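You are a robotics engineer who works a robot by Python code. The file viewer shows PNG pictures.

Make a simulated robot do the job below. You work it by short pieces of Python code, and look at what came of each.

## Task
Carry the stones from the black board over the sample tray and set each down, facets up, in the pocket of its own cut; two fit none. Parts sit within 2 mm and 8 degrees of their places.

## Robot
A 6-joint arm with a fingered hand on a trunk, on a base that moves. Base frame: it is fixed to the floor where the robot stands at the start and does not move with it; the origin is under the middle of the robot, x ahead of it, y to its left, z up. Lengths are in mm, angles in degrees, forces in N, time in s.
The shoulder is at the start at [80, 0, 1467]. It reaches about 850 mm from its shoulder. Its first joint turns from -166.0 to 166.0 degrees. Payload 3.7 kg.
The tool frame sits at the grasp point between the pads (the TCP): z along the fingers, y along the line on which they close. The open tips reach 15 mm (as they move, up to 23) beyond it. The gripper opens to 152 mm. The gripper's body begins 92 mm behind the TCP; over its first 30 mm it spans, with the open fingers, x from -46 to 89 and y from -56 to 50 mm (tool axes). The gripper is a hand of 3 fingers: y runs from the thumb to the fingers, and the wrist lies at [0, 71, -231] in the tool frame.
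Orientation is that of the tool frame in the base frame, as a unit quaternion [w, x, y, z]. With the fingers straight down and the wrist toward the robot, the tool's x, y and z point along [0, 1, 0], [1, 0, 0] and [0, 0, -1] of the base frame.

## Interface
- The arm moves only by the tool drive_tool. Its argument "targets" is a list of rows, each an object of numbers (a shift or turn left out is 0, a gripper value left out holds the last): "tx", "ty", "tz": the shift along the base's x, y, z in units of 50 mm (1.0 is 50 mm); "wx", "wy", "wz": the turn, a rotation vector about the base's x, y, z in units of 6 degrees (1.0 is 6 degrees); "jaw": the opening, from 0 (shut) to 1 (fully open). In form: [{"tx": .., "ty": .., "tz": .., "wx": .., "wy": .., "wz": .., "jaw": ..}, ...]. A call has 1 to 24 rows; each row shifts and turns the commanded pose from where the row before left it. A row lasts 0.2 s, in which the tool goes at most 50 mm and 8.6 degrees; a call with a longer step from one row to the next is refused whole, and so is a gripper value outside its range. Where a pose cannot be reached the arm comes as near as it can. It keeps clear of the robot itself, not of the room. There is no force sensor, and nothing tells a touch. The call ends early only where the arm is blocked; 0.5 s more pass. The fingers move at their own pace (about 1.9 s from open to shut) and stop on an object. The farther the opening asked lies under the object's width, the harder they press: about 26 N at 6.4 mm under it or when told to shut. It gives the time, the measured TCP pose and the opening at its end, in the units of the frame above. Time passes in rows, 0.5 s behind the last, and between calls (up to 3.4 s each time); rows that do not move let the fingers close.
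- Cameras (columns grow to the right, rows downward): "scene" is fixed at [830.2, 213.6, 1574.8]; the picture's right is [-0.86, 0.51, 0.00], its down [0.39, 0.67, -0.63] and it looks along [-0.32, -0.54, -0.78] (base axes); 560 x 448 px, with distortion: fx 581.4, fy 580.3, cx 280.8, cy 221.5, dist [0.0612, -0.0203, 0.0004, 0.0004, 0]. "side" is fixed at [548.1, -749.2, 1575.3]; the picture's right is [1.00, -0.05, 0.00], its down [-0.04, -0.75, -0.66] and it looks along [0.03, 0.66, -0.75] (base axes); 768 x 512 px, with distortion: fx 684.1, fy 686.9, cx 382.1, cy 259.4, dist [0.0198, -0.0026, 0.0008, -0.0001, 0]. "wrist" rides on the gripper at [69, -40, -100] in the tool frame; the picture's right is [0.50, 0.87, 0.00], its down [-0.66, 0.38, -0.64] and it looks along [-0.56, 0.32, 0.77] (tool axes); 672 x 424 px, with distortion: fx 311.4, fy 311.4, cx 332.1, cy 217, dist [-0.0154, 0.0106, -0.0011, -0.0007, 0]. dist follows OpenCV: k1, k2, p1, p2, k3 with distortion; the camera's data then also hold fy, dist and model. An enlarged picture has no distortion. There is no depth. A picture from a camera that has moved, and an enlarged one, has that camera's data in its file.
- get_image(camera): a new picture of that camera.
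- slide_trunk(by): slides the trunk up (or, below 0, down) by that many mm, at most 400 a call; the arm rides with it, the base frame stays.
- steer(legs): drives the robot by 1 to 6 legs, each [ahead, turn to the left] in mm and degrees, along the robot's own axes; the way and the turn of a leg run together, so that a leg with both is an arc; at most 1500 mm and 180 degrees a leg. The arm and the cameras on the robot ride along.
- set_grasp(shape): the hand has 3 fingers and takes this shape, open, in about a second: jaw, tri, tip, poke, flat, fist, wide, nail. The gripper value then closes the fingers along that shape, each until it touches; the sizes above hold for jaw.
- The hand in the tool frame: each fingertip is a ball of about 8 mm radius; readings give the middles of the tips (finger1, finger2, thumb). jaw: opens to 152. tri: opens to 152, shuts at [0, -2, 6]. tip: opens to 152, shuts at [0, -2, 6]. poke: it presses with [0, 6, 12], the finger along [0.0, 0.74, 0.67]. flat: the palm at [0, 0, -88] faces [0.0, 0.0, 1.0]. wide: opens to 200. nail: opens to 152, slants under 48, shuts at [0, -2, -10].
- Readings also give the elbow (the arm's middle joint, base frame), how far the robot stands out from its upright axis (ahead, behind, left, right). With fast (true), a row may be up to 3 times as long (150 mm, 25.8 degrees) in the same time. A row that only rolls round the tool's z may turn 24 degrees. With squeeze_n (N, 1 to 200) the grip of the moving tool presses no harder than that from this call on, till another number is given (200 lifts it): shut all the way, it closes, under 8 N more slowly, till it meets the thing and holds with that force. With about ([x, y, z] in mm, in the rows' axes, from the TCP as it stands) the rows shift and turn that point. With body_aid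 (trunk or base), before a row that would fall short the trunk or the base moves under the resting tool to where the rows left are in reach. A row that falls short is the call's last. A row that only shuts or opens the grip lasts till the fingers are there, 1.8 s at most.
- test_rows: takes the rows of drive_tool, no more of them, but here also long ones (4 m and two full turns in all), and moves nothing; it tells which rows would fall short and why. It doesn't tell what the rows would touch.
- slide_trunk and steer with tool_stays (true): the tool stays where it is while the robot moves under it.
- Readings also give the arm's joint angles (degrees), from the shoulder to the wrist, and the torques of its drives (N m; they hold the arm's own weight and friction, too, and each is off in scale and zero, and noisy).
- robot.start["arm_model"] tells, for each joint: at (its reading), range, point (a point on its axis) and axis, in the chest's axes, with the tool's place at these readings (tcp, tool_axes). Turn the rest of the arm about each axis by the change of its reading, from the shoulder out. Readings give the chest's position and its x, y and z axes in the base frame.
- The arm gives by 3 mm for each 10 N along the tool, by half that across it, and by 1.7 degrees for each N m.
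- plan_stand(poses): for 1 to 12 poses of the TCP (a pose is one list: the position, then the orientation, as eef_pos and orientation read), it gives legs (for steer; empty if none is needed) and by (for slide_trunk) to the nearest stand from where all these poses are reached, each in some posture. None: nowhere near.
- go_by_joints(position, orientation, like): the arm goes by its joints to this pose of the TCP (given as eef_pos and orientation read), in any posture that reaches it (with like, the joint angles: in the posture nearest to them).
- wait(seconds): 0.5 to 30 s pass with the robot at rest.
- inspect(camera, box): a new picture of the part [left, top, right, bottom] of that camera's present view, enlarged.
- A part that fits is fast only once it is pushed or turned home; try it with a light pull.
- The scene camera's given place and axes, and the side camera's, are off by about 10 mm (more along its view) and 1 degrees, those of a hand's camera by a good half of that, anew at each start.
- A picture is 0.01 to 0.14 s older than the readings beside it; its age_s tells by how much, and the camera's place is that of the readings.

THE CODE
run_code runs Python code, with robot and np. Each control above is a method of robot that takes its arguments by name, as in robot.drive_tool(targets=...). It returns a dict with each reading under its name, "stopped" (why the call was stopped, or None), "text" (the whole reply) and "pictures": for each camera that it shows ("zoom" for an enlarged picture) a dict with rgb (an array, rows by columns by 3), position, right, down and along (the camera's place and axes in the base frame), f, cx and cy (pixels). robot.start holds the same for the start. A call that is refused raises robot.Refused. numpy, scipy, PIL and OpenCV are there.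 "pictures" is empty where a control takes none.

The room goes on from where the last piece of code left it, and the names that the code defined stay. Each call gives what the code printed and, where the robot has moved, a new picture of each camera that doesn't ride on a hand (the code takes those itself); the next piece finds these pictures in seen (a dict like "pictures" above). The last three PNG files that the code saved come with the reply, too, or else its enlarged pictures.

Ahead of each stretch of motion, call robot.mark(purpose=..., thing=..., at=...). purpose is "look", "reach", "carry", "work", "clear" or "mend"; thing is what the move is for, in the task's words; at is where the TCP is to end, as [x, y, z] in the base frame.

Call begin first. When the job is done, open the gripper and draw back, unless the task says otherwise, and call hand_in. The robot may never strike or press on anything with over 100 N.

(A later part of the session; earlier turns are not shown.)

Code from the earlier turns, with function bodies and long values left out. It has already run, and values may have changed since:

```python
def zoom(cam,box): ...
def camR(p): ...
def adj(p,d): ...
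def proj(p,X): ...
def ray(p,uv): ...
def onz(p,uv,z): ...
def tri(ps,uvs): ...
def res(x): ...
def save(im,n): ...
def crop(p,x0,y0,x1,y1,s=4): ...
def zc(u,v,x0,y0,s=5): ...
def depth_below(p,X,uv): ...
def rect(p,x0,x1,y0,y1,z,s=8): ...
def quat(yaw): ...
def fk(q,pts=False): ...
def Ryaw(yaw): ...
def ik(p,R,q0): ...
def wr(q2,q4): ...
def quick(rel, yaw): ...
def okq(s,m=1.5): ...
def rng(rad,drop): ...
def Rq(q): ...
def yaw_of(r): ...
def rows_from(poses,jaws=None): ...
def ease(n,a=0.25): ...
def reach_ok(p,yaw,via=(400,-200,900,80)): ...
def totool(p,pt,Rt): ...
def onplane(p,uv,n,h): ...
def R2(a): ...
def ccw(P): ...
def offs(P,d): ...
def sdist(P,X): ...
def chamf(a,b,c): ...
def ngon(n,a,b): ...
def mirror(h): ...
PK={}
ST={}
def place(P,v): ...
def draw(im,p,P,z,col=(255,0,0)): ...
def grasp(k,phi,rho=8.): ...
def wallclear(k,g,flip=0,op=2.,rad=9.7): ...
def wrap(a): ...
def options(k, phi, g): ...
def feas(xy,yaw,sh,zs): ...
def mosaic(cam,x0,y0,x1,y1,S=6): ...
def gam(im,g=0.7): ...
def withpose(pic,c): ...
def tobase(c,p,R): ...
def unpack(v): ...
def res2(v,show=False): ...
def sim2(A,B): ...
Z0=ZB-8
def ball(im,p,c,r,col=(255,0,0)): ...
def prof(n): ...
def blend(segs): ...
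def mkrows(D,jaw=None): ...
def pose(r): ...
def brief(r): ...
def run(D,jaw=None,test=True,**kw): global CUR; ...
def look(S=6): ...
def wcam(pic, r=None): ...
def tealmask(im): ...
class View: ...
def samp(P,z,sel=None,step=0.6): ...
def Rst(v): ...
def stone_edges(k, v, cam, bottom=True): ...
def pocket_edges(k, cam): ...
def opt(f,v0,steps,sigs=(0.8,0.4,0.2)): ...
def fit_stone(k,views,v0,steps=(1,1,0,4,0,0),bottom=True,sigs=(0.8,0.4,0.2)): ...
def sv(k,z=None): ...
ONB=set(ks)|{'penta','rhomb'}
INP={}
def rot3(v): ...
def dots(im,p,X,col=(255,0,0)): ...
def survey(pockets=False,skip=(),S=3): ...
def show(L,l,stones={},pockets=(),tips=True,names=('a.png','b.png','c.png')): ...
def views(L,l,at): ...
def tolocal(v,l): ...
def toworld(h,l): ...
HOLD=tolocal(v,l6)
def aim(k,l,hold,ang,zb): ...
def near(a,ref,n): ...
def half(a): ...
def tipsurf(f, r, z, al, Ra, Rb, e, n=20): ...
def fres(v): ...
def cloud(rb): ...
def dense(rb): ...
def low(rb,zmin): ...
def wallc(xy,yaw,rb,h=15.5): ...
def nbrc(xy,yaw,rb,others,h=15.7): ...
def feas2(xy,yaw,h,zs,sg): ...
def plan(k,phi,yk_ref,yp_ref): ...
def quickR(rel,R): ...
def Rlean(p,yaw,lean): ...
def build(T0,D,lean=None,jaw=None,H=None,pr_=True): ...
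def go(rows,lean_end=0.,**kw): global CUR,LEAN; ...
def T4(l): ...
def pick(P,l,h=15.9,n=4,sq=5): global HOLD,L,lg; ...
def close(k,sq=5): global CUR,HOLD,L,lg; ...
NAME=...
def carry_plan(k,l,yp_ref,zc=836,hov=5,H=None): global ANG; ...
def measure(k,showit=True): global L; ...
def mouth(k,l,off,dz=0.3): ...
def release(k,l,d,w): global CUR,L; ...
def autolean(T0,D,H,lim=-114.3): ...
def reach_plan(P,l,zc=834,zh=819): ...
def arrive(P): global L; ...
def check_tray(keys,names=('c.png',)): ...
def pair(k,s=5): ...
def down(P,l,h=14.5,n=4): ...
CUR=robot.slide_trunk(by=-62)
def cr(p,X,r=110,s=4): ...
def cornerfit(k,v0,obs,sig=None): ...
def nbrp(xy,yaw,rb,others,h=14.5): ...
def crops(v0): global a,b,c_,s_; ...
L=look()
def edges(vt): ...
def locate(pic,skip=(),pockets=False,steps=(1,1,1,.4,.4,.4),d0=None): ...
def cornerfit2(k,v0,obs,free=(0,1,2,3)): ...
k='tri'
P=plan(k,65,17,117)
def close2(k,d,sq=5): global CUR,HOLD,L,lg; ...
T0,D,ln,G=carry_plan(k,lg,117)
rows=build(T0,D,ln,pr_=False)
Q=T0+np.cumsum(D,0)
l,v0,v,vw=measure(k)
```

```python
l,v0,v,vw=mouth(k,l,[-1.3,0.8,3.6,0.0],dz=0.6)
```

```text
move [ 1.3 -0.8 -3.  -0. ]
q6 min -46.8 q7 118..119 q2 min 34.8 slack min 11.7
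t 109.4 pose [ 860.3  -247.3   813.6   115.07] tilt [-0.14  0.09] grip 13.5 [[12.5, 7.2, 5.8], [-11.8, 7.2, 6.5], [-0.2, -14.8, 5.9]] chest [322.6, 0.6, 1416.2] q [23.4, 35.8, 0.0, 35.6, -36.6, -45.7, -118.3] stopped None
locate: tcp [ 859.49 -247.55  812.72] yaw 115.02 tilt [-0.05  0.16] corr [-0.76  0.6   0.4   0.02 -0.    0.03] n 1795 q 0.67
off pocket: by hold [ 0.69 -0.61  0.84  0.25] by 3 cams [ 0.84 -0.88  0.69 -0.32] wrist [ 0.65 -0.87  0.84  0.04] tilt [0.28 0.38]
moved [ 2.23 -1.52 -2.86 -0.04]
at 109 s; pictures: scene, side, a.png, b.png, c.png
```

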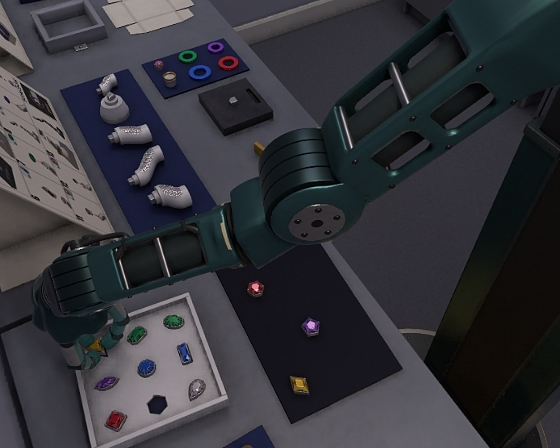

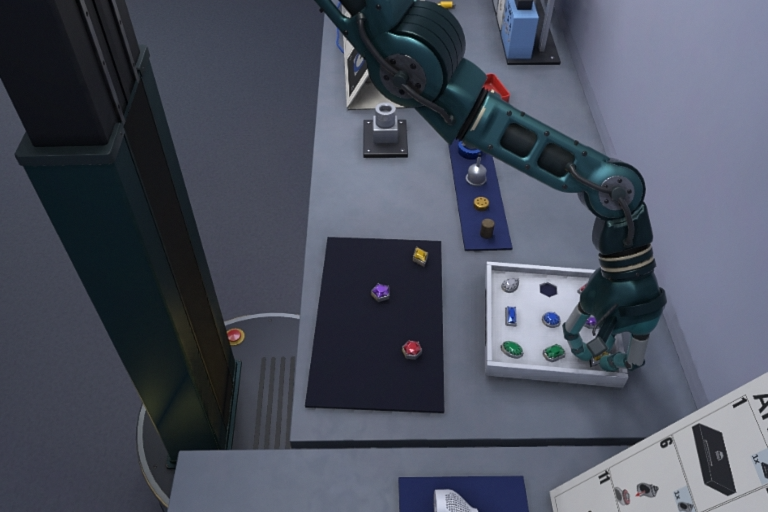

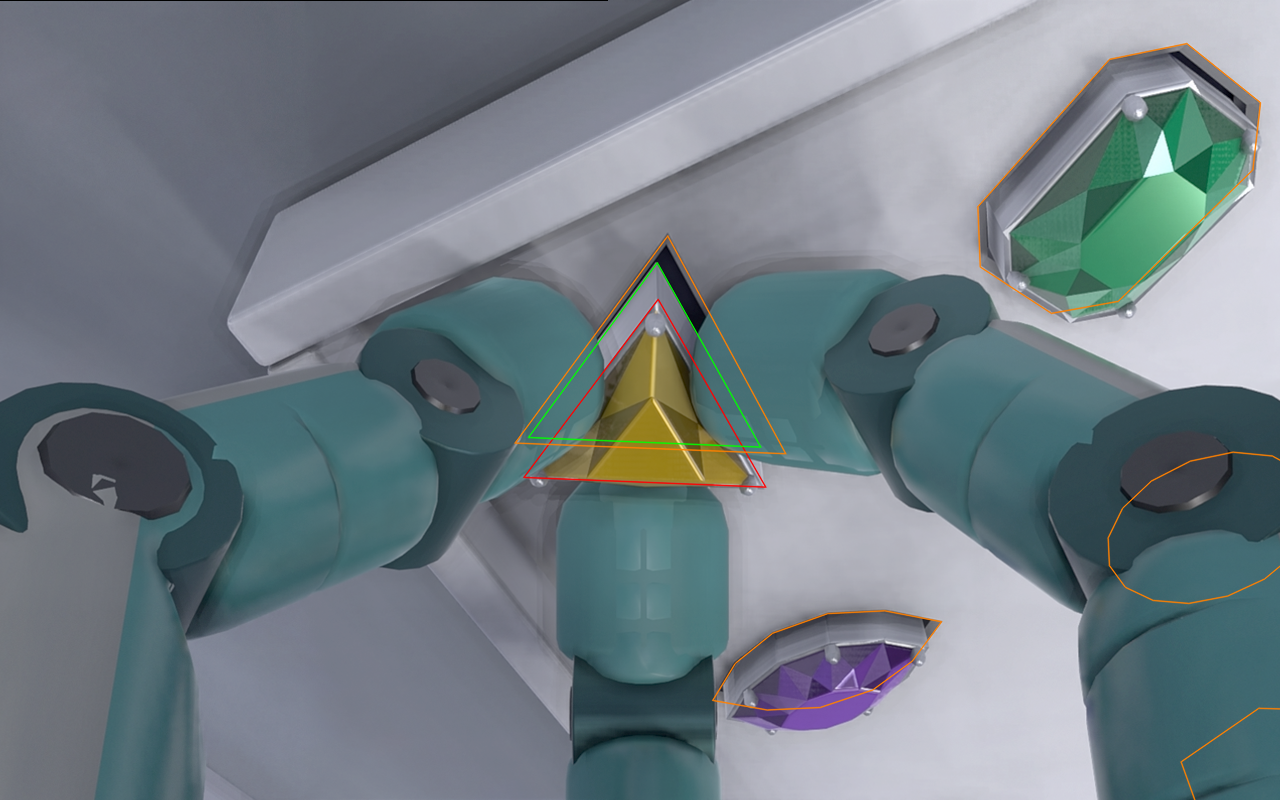

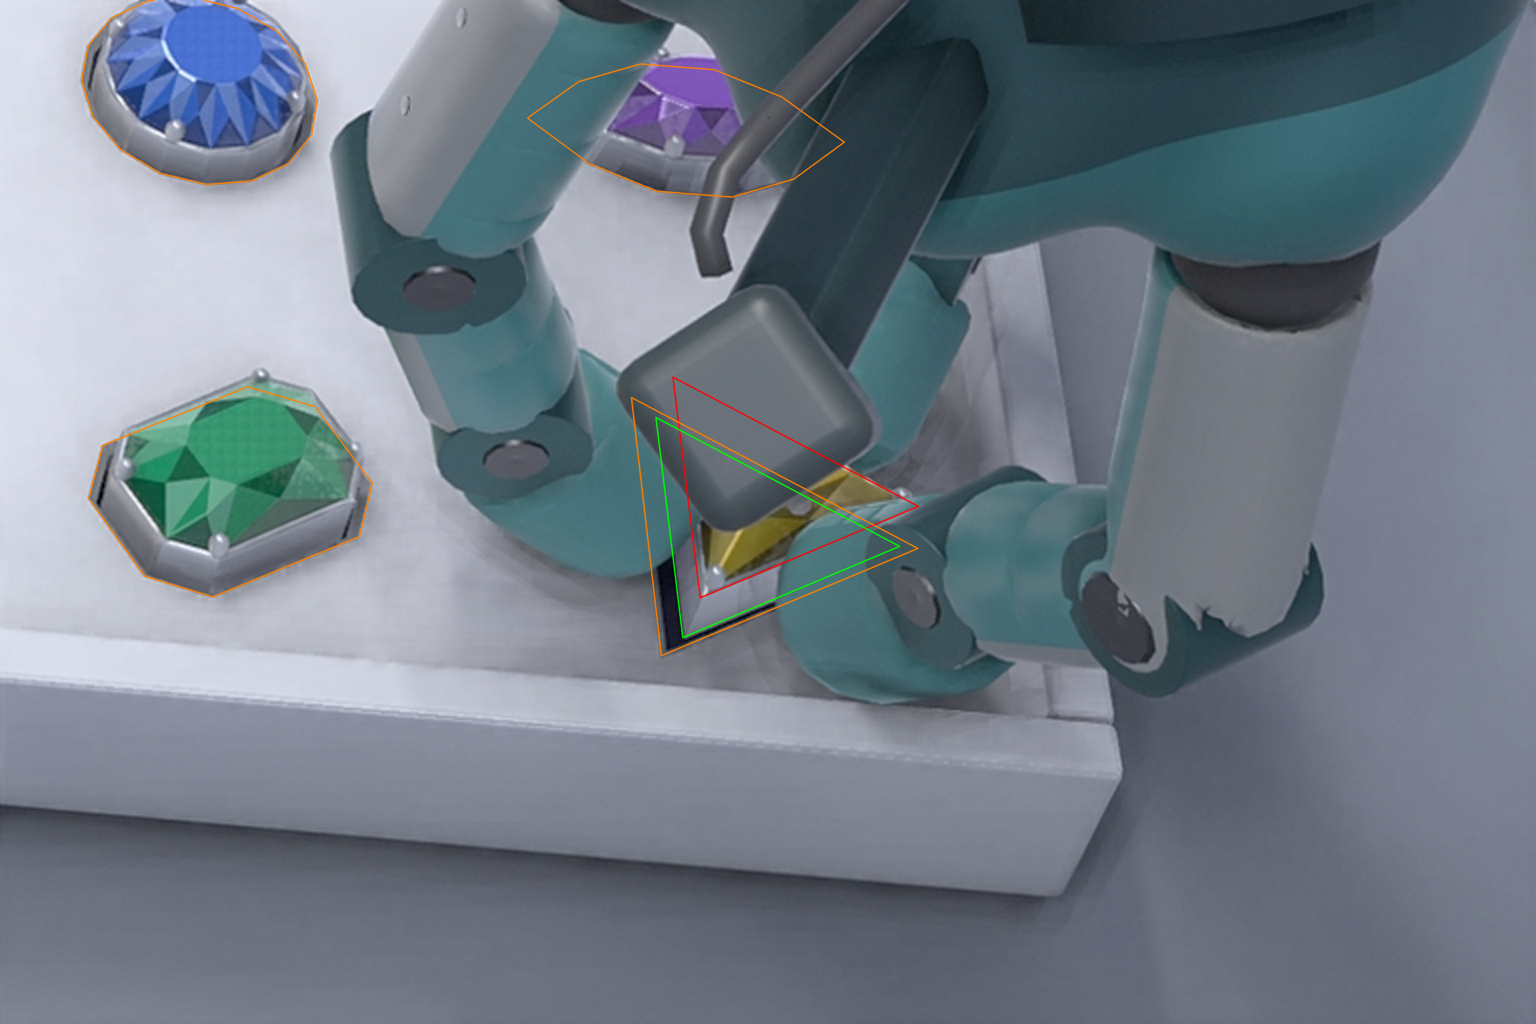

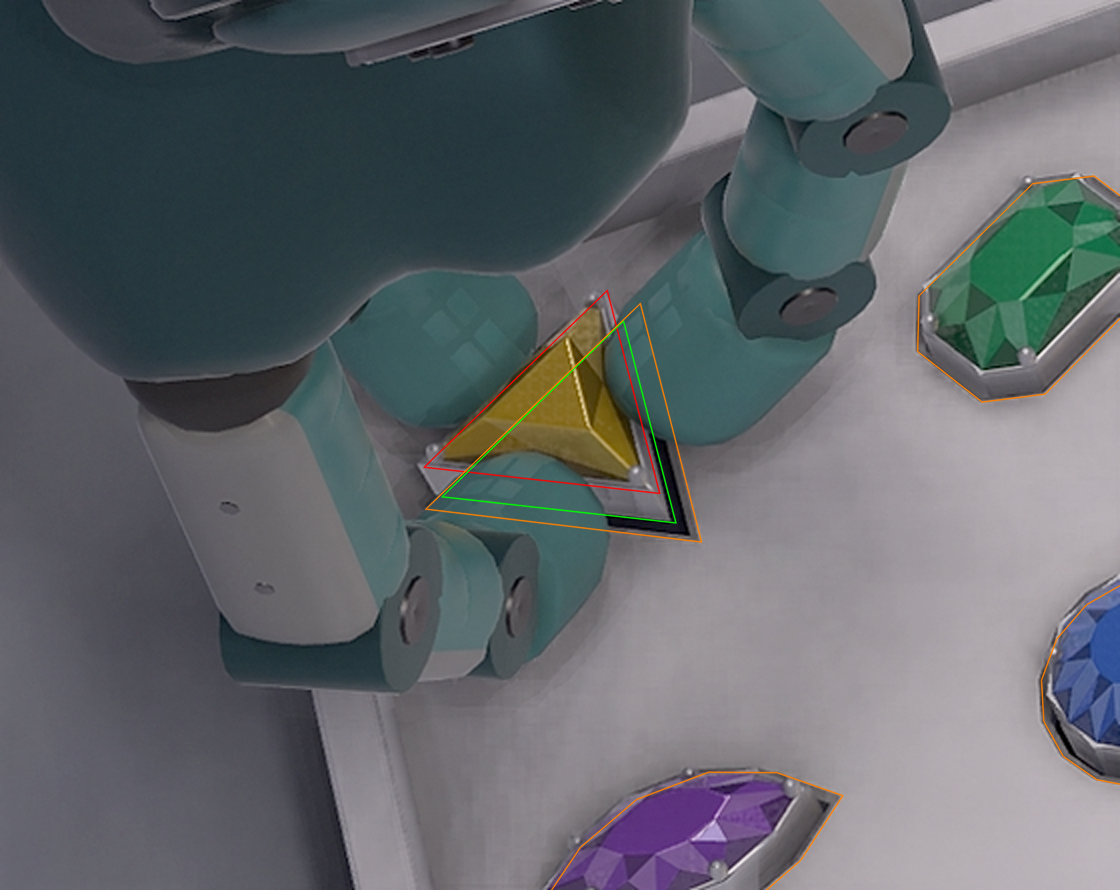

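```python
l=release(k,l,[-0.5,0.5,-0.9,0.0],21.5)
```

```text
t 111.2 pose [ 859.1  -246.4   811.3   115.07] tilt [-0.14  0.09] grip 21.6 [[15.4, 9.3, 6.5], [-14.9, 8.7, 5.9], [-0.1, -18.8, 5.7]] chest [322.2, 0.7, 1416.2] q [23.4, 35.6, 0.0, 35.8, -36.6, -45.7, -118.3] stopped None
locate: tcp [ 858.22 -246.93  811.94] yaw 115.09 tilt [-0.07  0.09] corr [ 0.48 -0.52  0.14 -0.02  0.04 -0.03] n 1689 q 0.70
stone off seat [-0.34 -0.26 -0.37  1.89 -0.27  0.94] 169.12025290348828 hand moved [-1.27  0.62 -0.79  0.07]
at 111 s; pictures: scene, side, a.png, b.png, c.png
```

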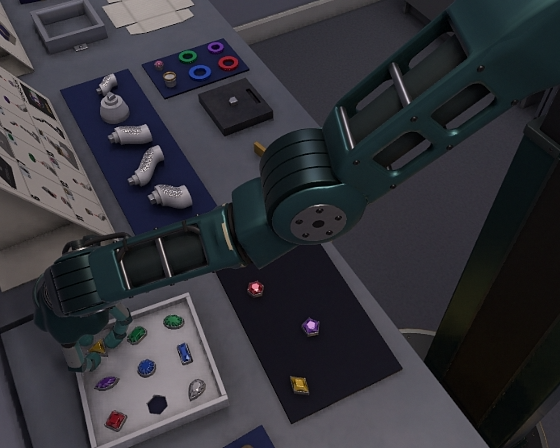

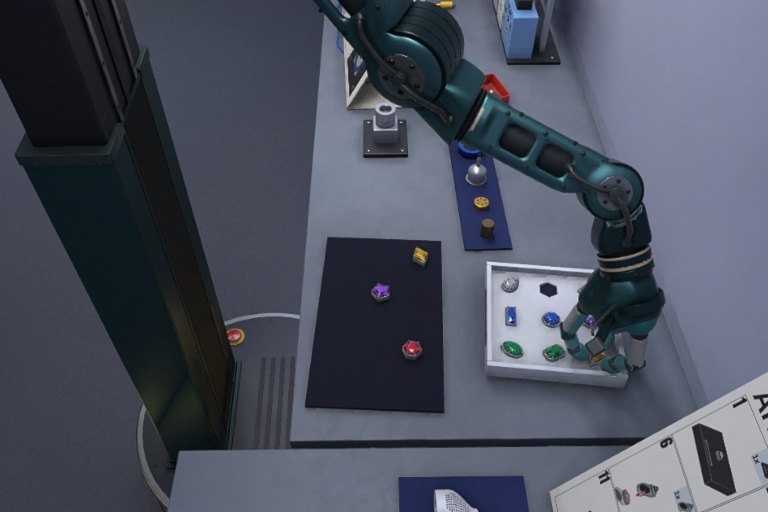

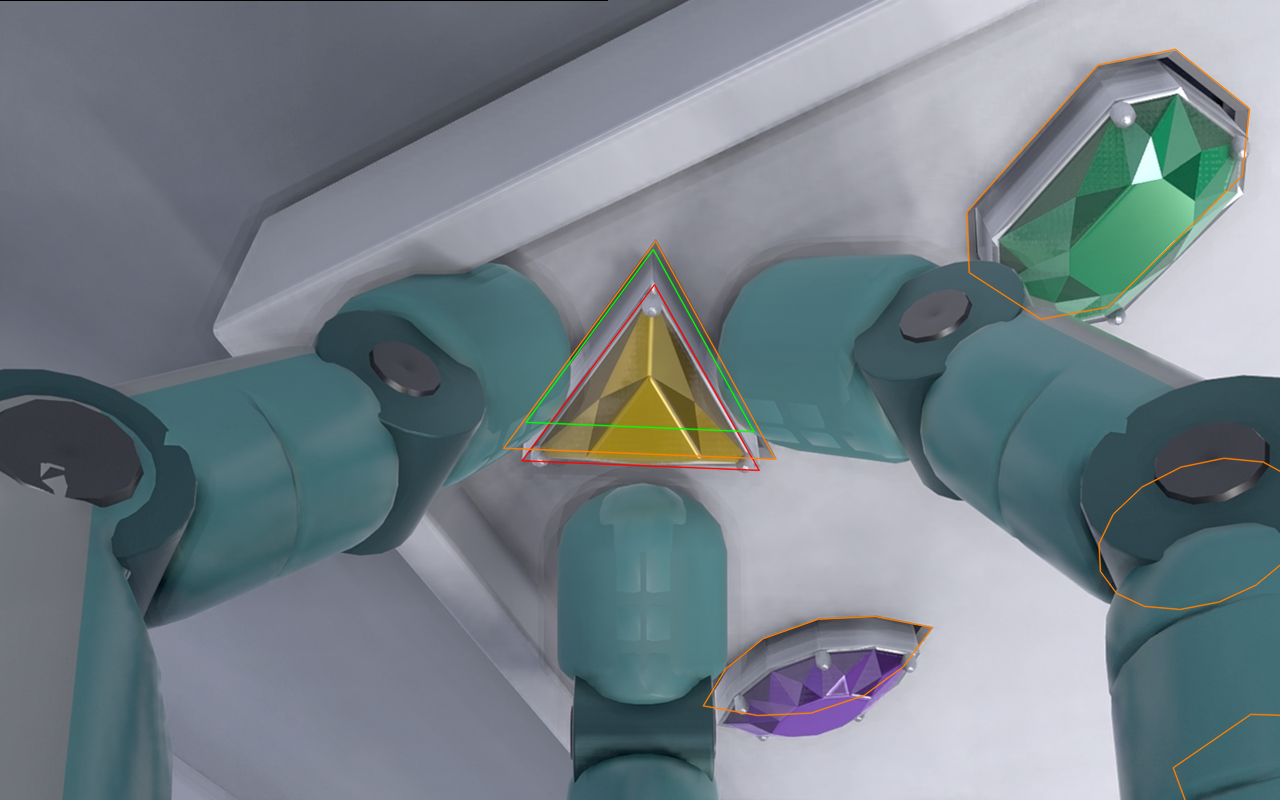

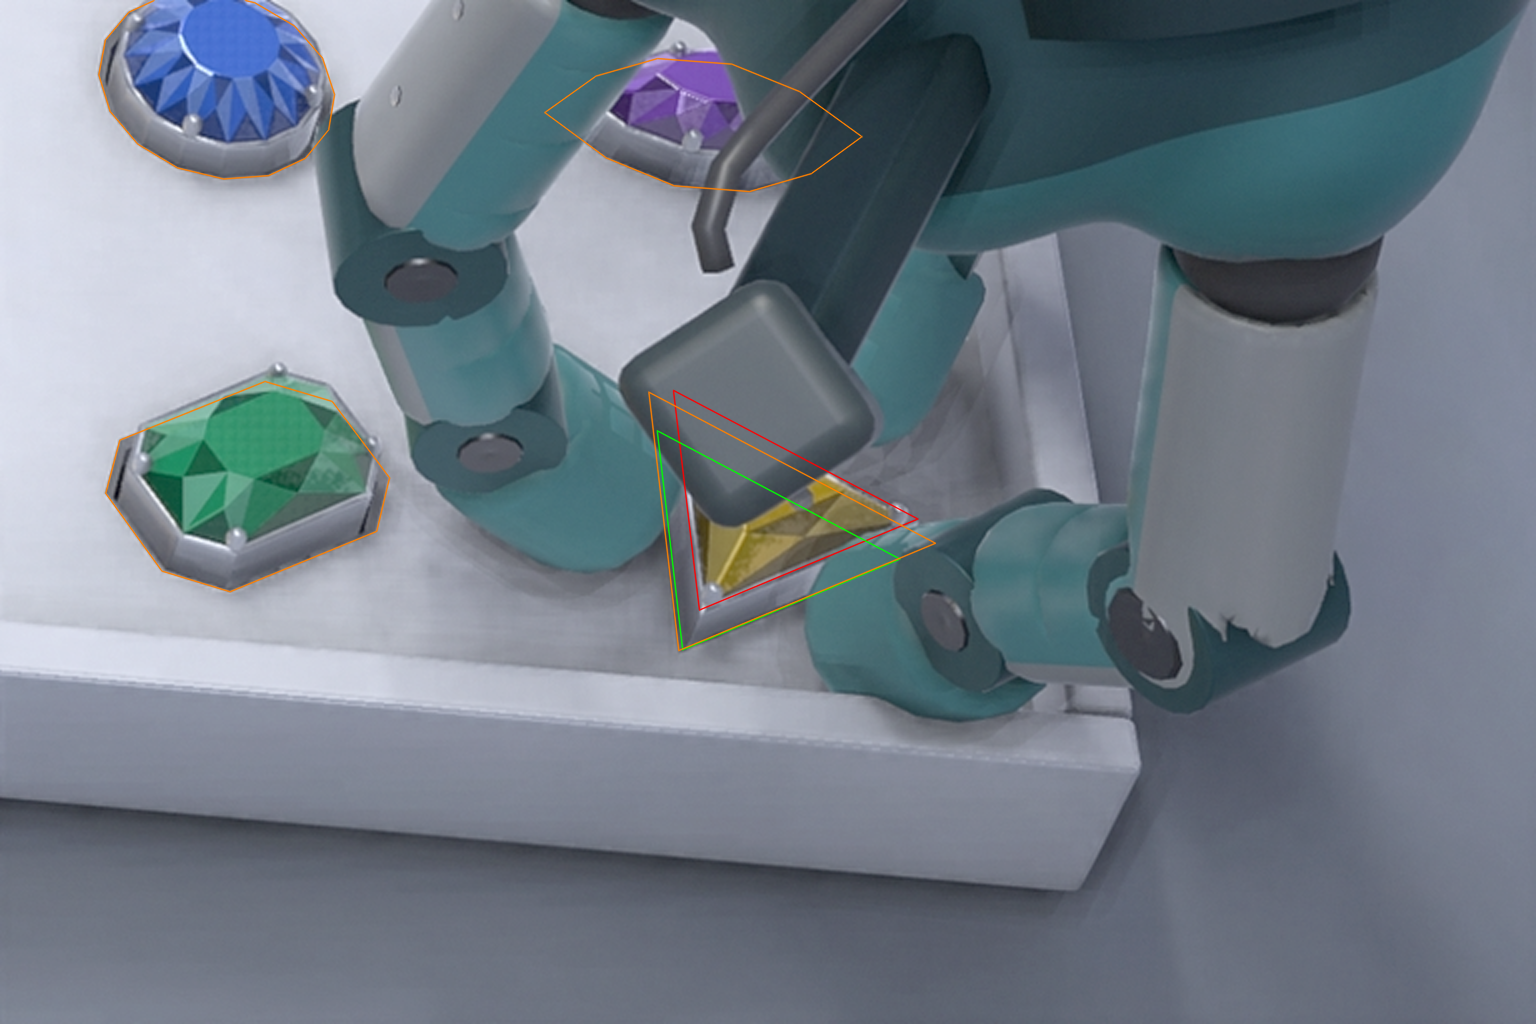

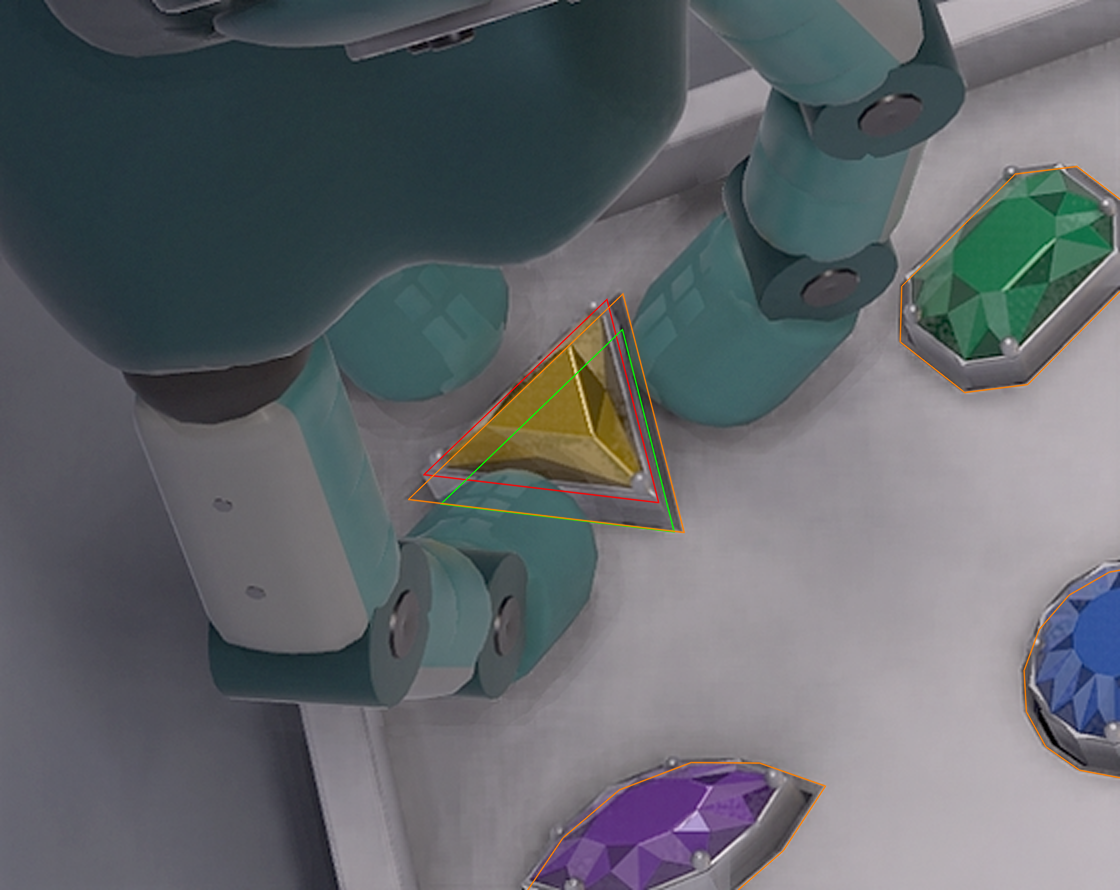

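```python
k='hex';P=plan(k,0,107,82); T0,D,ln,G=reach_plan(P,l); rows=build(T0,D,ln,{4:2*(P['g']['r']+2.8-8)},pr_=False)
print((T0+np.cumsum(D,0)).round(0))
robot.mark(purpose='reach',thing=NAME[k],at=[float(G[0]),float(G[1]),802.]); go(rows,ln[-1]); l=arrive(P); check_tray(['round','oval','square','emer','marq','tri'])
```

```text
hex phi 0 yaw 106.8 -> 82.2 [ 612.28 -223.17] [ 817.6  -128.89] r 21.6 fr 0 ang [ 0. -0. -0.] wall held [ 3.46  3.44 38.75] open [ 1.96  1.94 41.75] nbr [(99, None), (99, None)]
rows 12 lean max 0.0 end 0.0 z near rim [815. 823. 831. 834. 834. 834. 834. 834.]
q6 min -64.1 q7 119..140 q2 min -8.8 slack min 13.5
[[ 858. -247.  815.  115.]
 [ 858. -247.  823.  115.]
 [ 848. -246.  831.  115.]
 [ 825. -244.  834.  114.]
 [ 795. -241.  834.  113.]
 [ 765. -238.  834.  112.]
 [ 735. -235.  834.  111.]
 [ 705. -232.  834.  110.]
 [ 675. -229.  832.  109.]
 [ 645. -226.  826.  108.]
 [ 622. -224.  821.  107.]
 [ 612. -223.  819.  107.]]
t 114.1 pose [ 613.7  -224.2   819.1   106.91] tilt [ 0.24 -0.08] grip 33.7 [[21.3, 12.2, 5.9], [-21.0, 11.6, 6.3], [0.0, -25.0, 6.2]] chest [322.4, 0.7, 1416.2] q [39.7, -9.0, 0.0, 101.2, -24.3, -59.3, -140.1] stopped None
locate: tcp [ 612.68 -222.86  818.02] yaw 106.89 tilt [ 0.36 -0.16] corr [-0.71  0.63  0.58  0.03 -0.01 -0.02] n 151 q 0.61
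stone moved [0.01 0.6  0.21] 308.74133605411714 hand off [ 0.4   0.31 -0.98  0.05]
round off seat [-0.11 -0.49  0.17  0.47  0.17 -0.06] 176
oval off seat [ 0.62  0.41 -0.24 -1.23  2.18 -0.64] 183
square off seat [-0.07 -0.03  0.7  -0.04 -0.78 -0.4 ] 167
emer off seat [-0.04  0.24  0.24  1.46 -0.2   0.76] 189
marq off seat [ 0.2  -0.12  0.05  1.91  0.59  0.96] 140
tri off seat [-0.04 -0.58 -0.35  0.65 -0.38 -0.44] 158
at 114 s; pictures: scene, side, a.png, b.png, c.png
```

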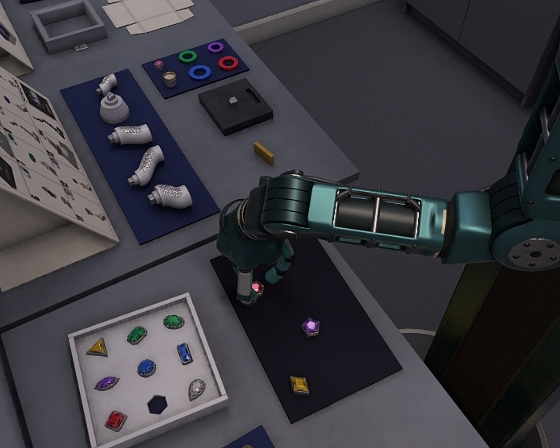

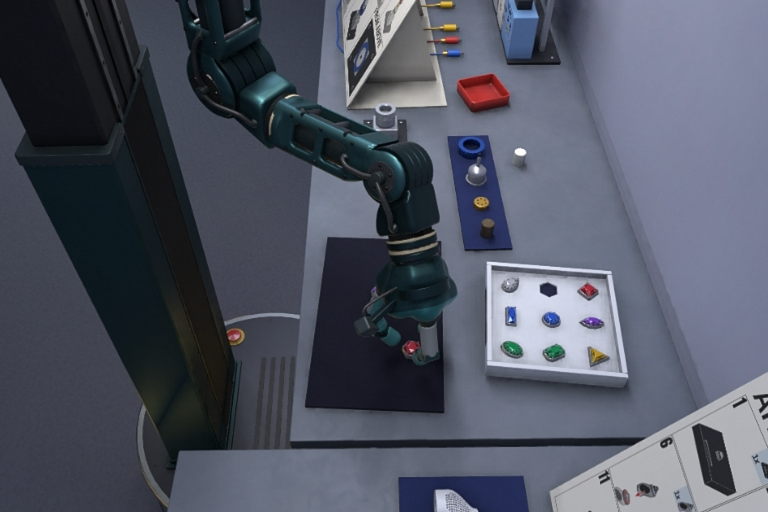

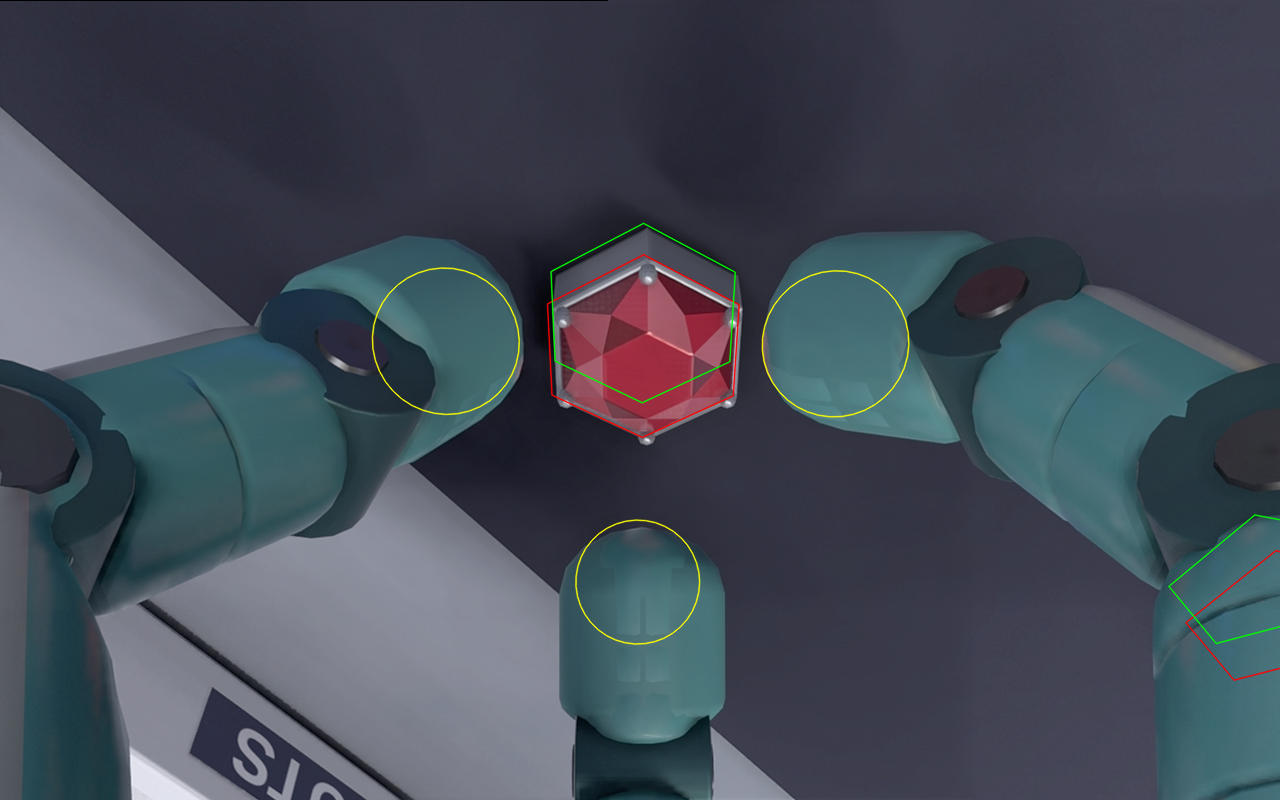

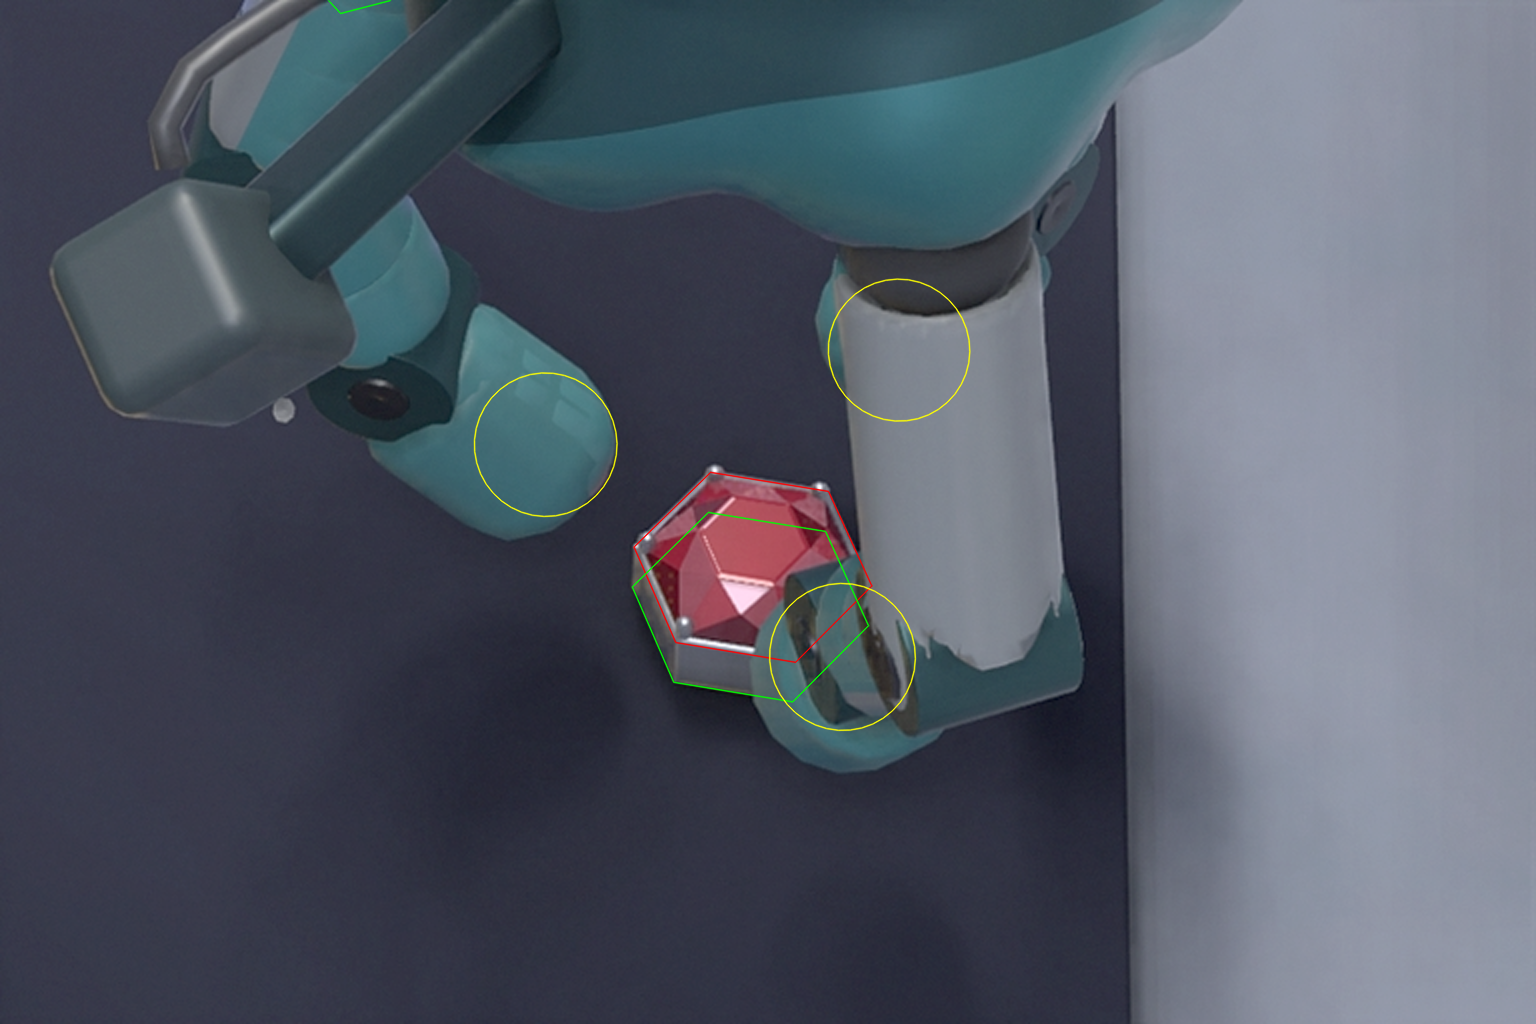

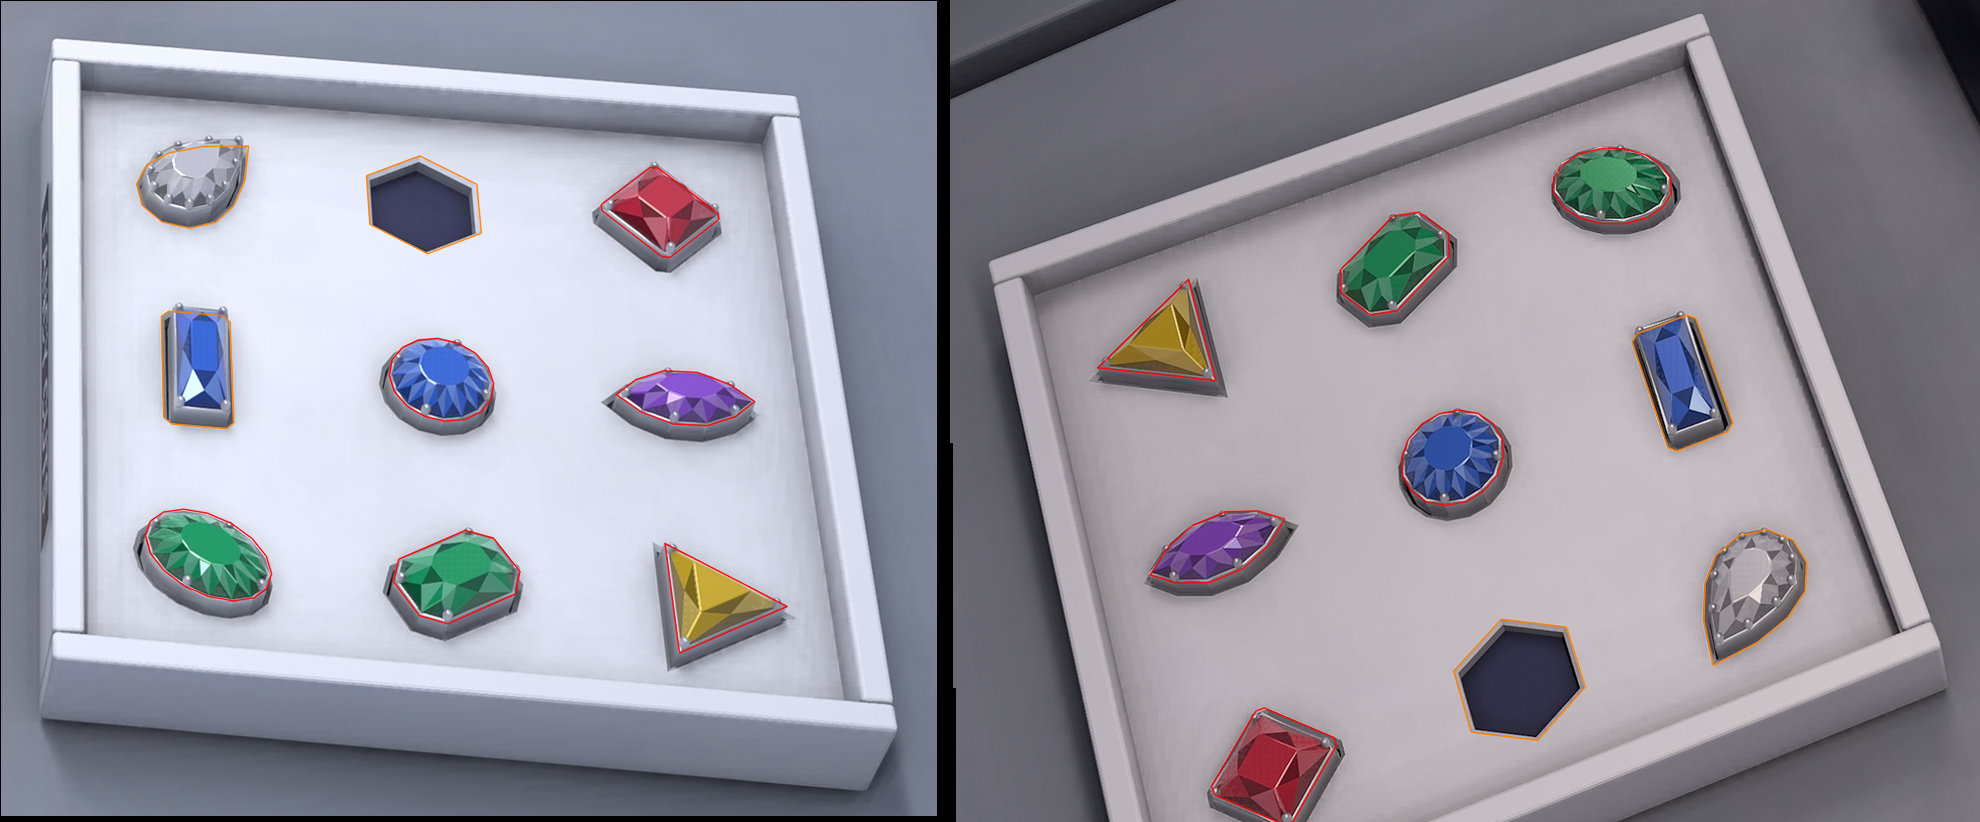

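```python
l=survey()
l=down(P,l,h=14.4)
hr=CUR['eef_pos'][2]-Z0;print('by reading',hr)
if 13.3<l['p'][2]-Z0<15.1 and hr<15.8: v=close(k)
```

```text
locate: tcp [ 612.49 -223.82  818.26] yaw 106.94 tilt [ 0.34 -0.05] corr [-0.9  -0.33  0.82  0.14  0.01  0.03] n 367 q 0.73
down [ -0.21   0.65 -16.71  -0.1 ]
q6 min -59.1 q7 138..140 q2 min -8.7 slack min 151.1
t 115.1 pose [ 612.7  -223.8   801.8   106.91] tilt [ 0.15 -0.21] grip 33.7 [[21.3, 12.2, 5.9], [-21.0, 11.6, 6.3], [0.0, -25.0, 6.2]] chest [322.5, 0.6, 1416.2] q [39.4, -8.7, 0.0, 97.3, -25.5, -56.2, -138.1] stopped None
locate: tcp [ 612.58 -222.4   801.71] yaw 106.98 tilt [ 0.17 -0.13] corr [ 0.16 -0.24  1.33 -0.05 -0.01  0.02] n 370 q 0.70
h 14.56 off [0.3  0.77 0.16 0.14]
by reading 14.65132326604953
t 116.3 pose [ 612.6  -223.7   802.2   106.91] tilt [ 0.15 -0.21] grip 23.6 [[17.2, 9.2, 6.2], [-16.7, 10.7, 6.1], [-0.2, -20.6, 6.8]] chest [322.4, 0.7, 1416.2] q [39.4, -8.8, 0.0, 97.4, -25.5, -56.2, -138.1] stopped None
locate: tcp [ 612.9  -221.1   801.18] yaw 106.96 tilt [ 0.21 -0.06] corr [ 0.64  1.02  0.42  0.06 -0.02  0.  ] n 181 q 0.39
h 14.03 stone [ 612.24 -221.9   787.15   46.1     0.      0.  ] moved [-0.04  1.27 -0.74] 201.27784282321454
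hold [ 0.91 -0.54 14.03]
at 116 s; pictures: scene, side, a.png, b.png, c.png
```

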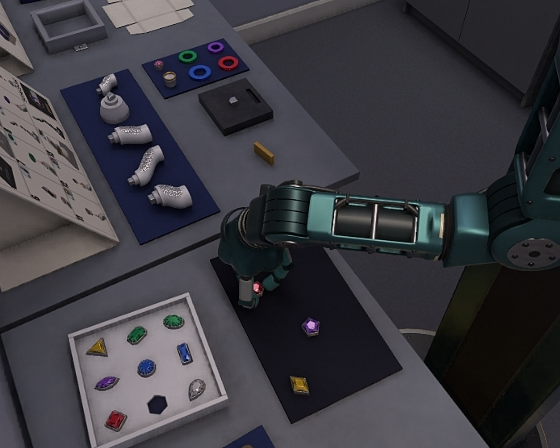

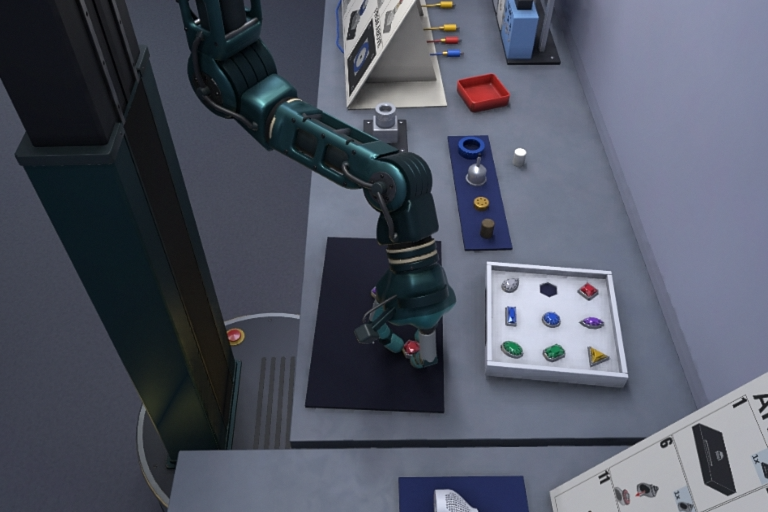

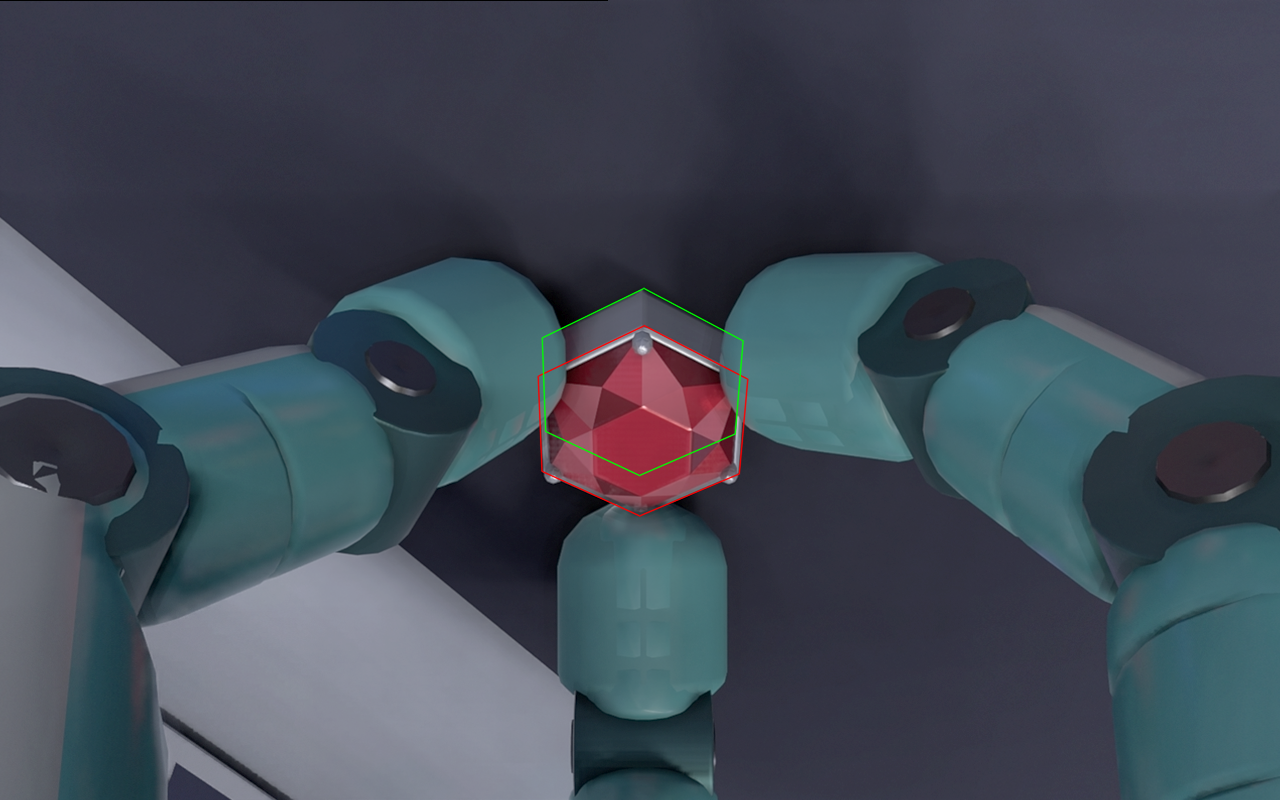

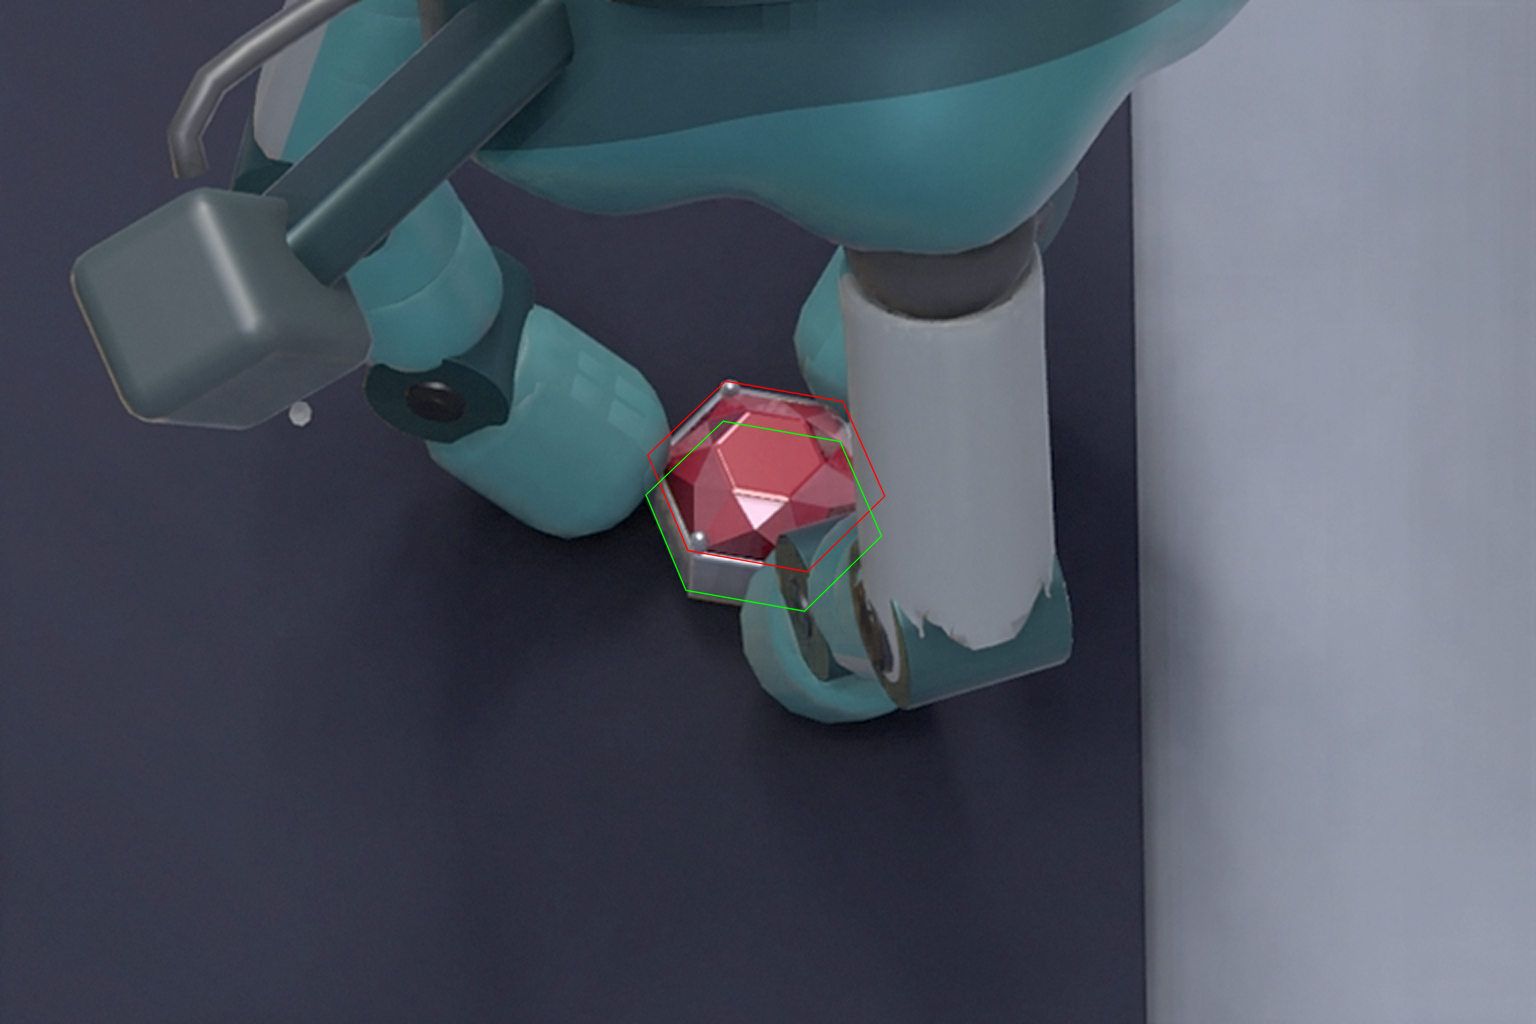

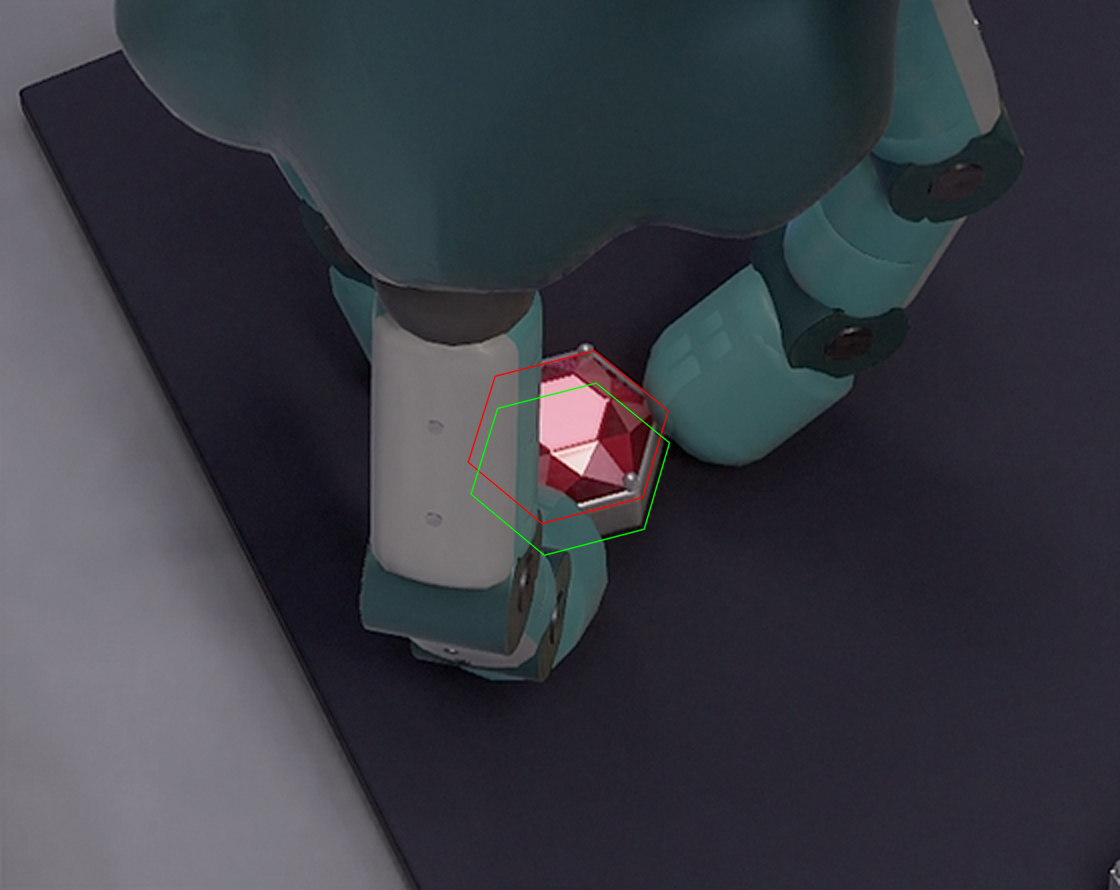

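```python
M_=lg['M'];lg=dict(l);lg['M']=M_
VV=views(L,lg,sv(k)[:3]);v,s=fit_stone(k,VV,sv(k),sigs=(.8,.4,.2));print(v,v[[0,1,3]]-ST[k],s)
v2,s=fit_stone(k,VV[1:],sv(k),sigs=(.8,.4,.2));print(v2[[0,1,3]]-ST[k],s)
HOLD=tolocal(v,lg);print(HOLD['p']);show(L,lg,{k:v},tips=False,names=('a.png','b.png'))
```

```text
[ 612.34 -222.75  787.15   47.49    0.      0.  ] [0.05 0.42 0.65] 250.02485696068277
[0.09 0.52 0.72] 138.90149443451492
[ 0.37 -0.22 14.56]
at 116 s; pictures: a.png, b.png
```

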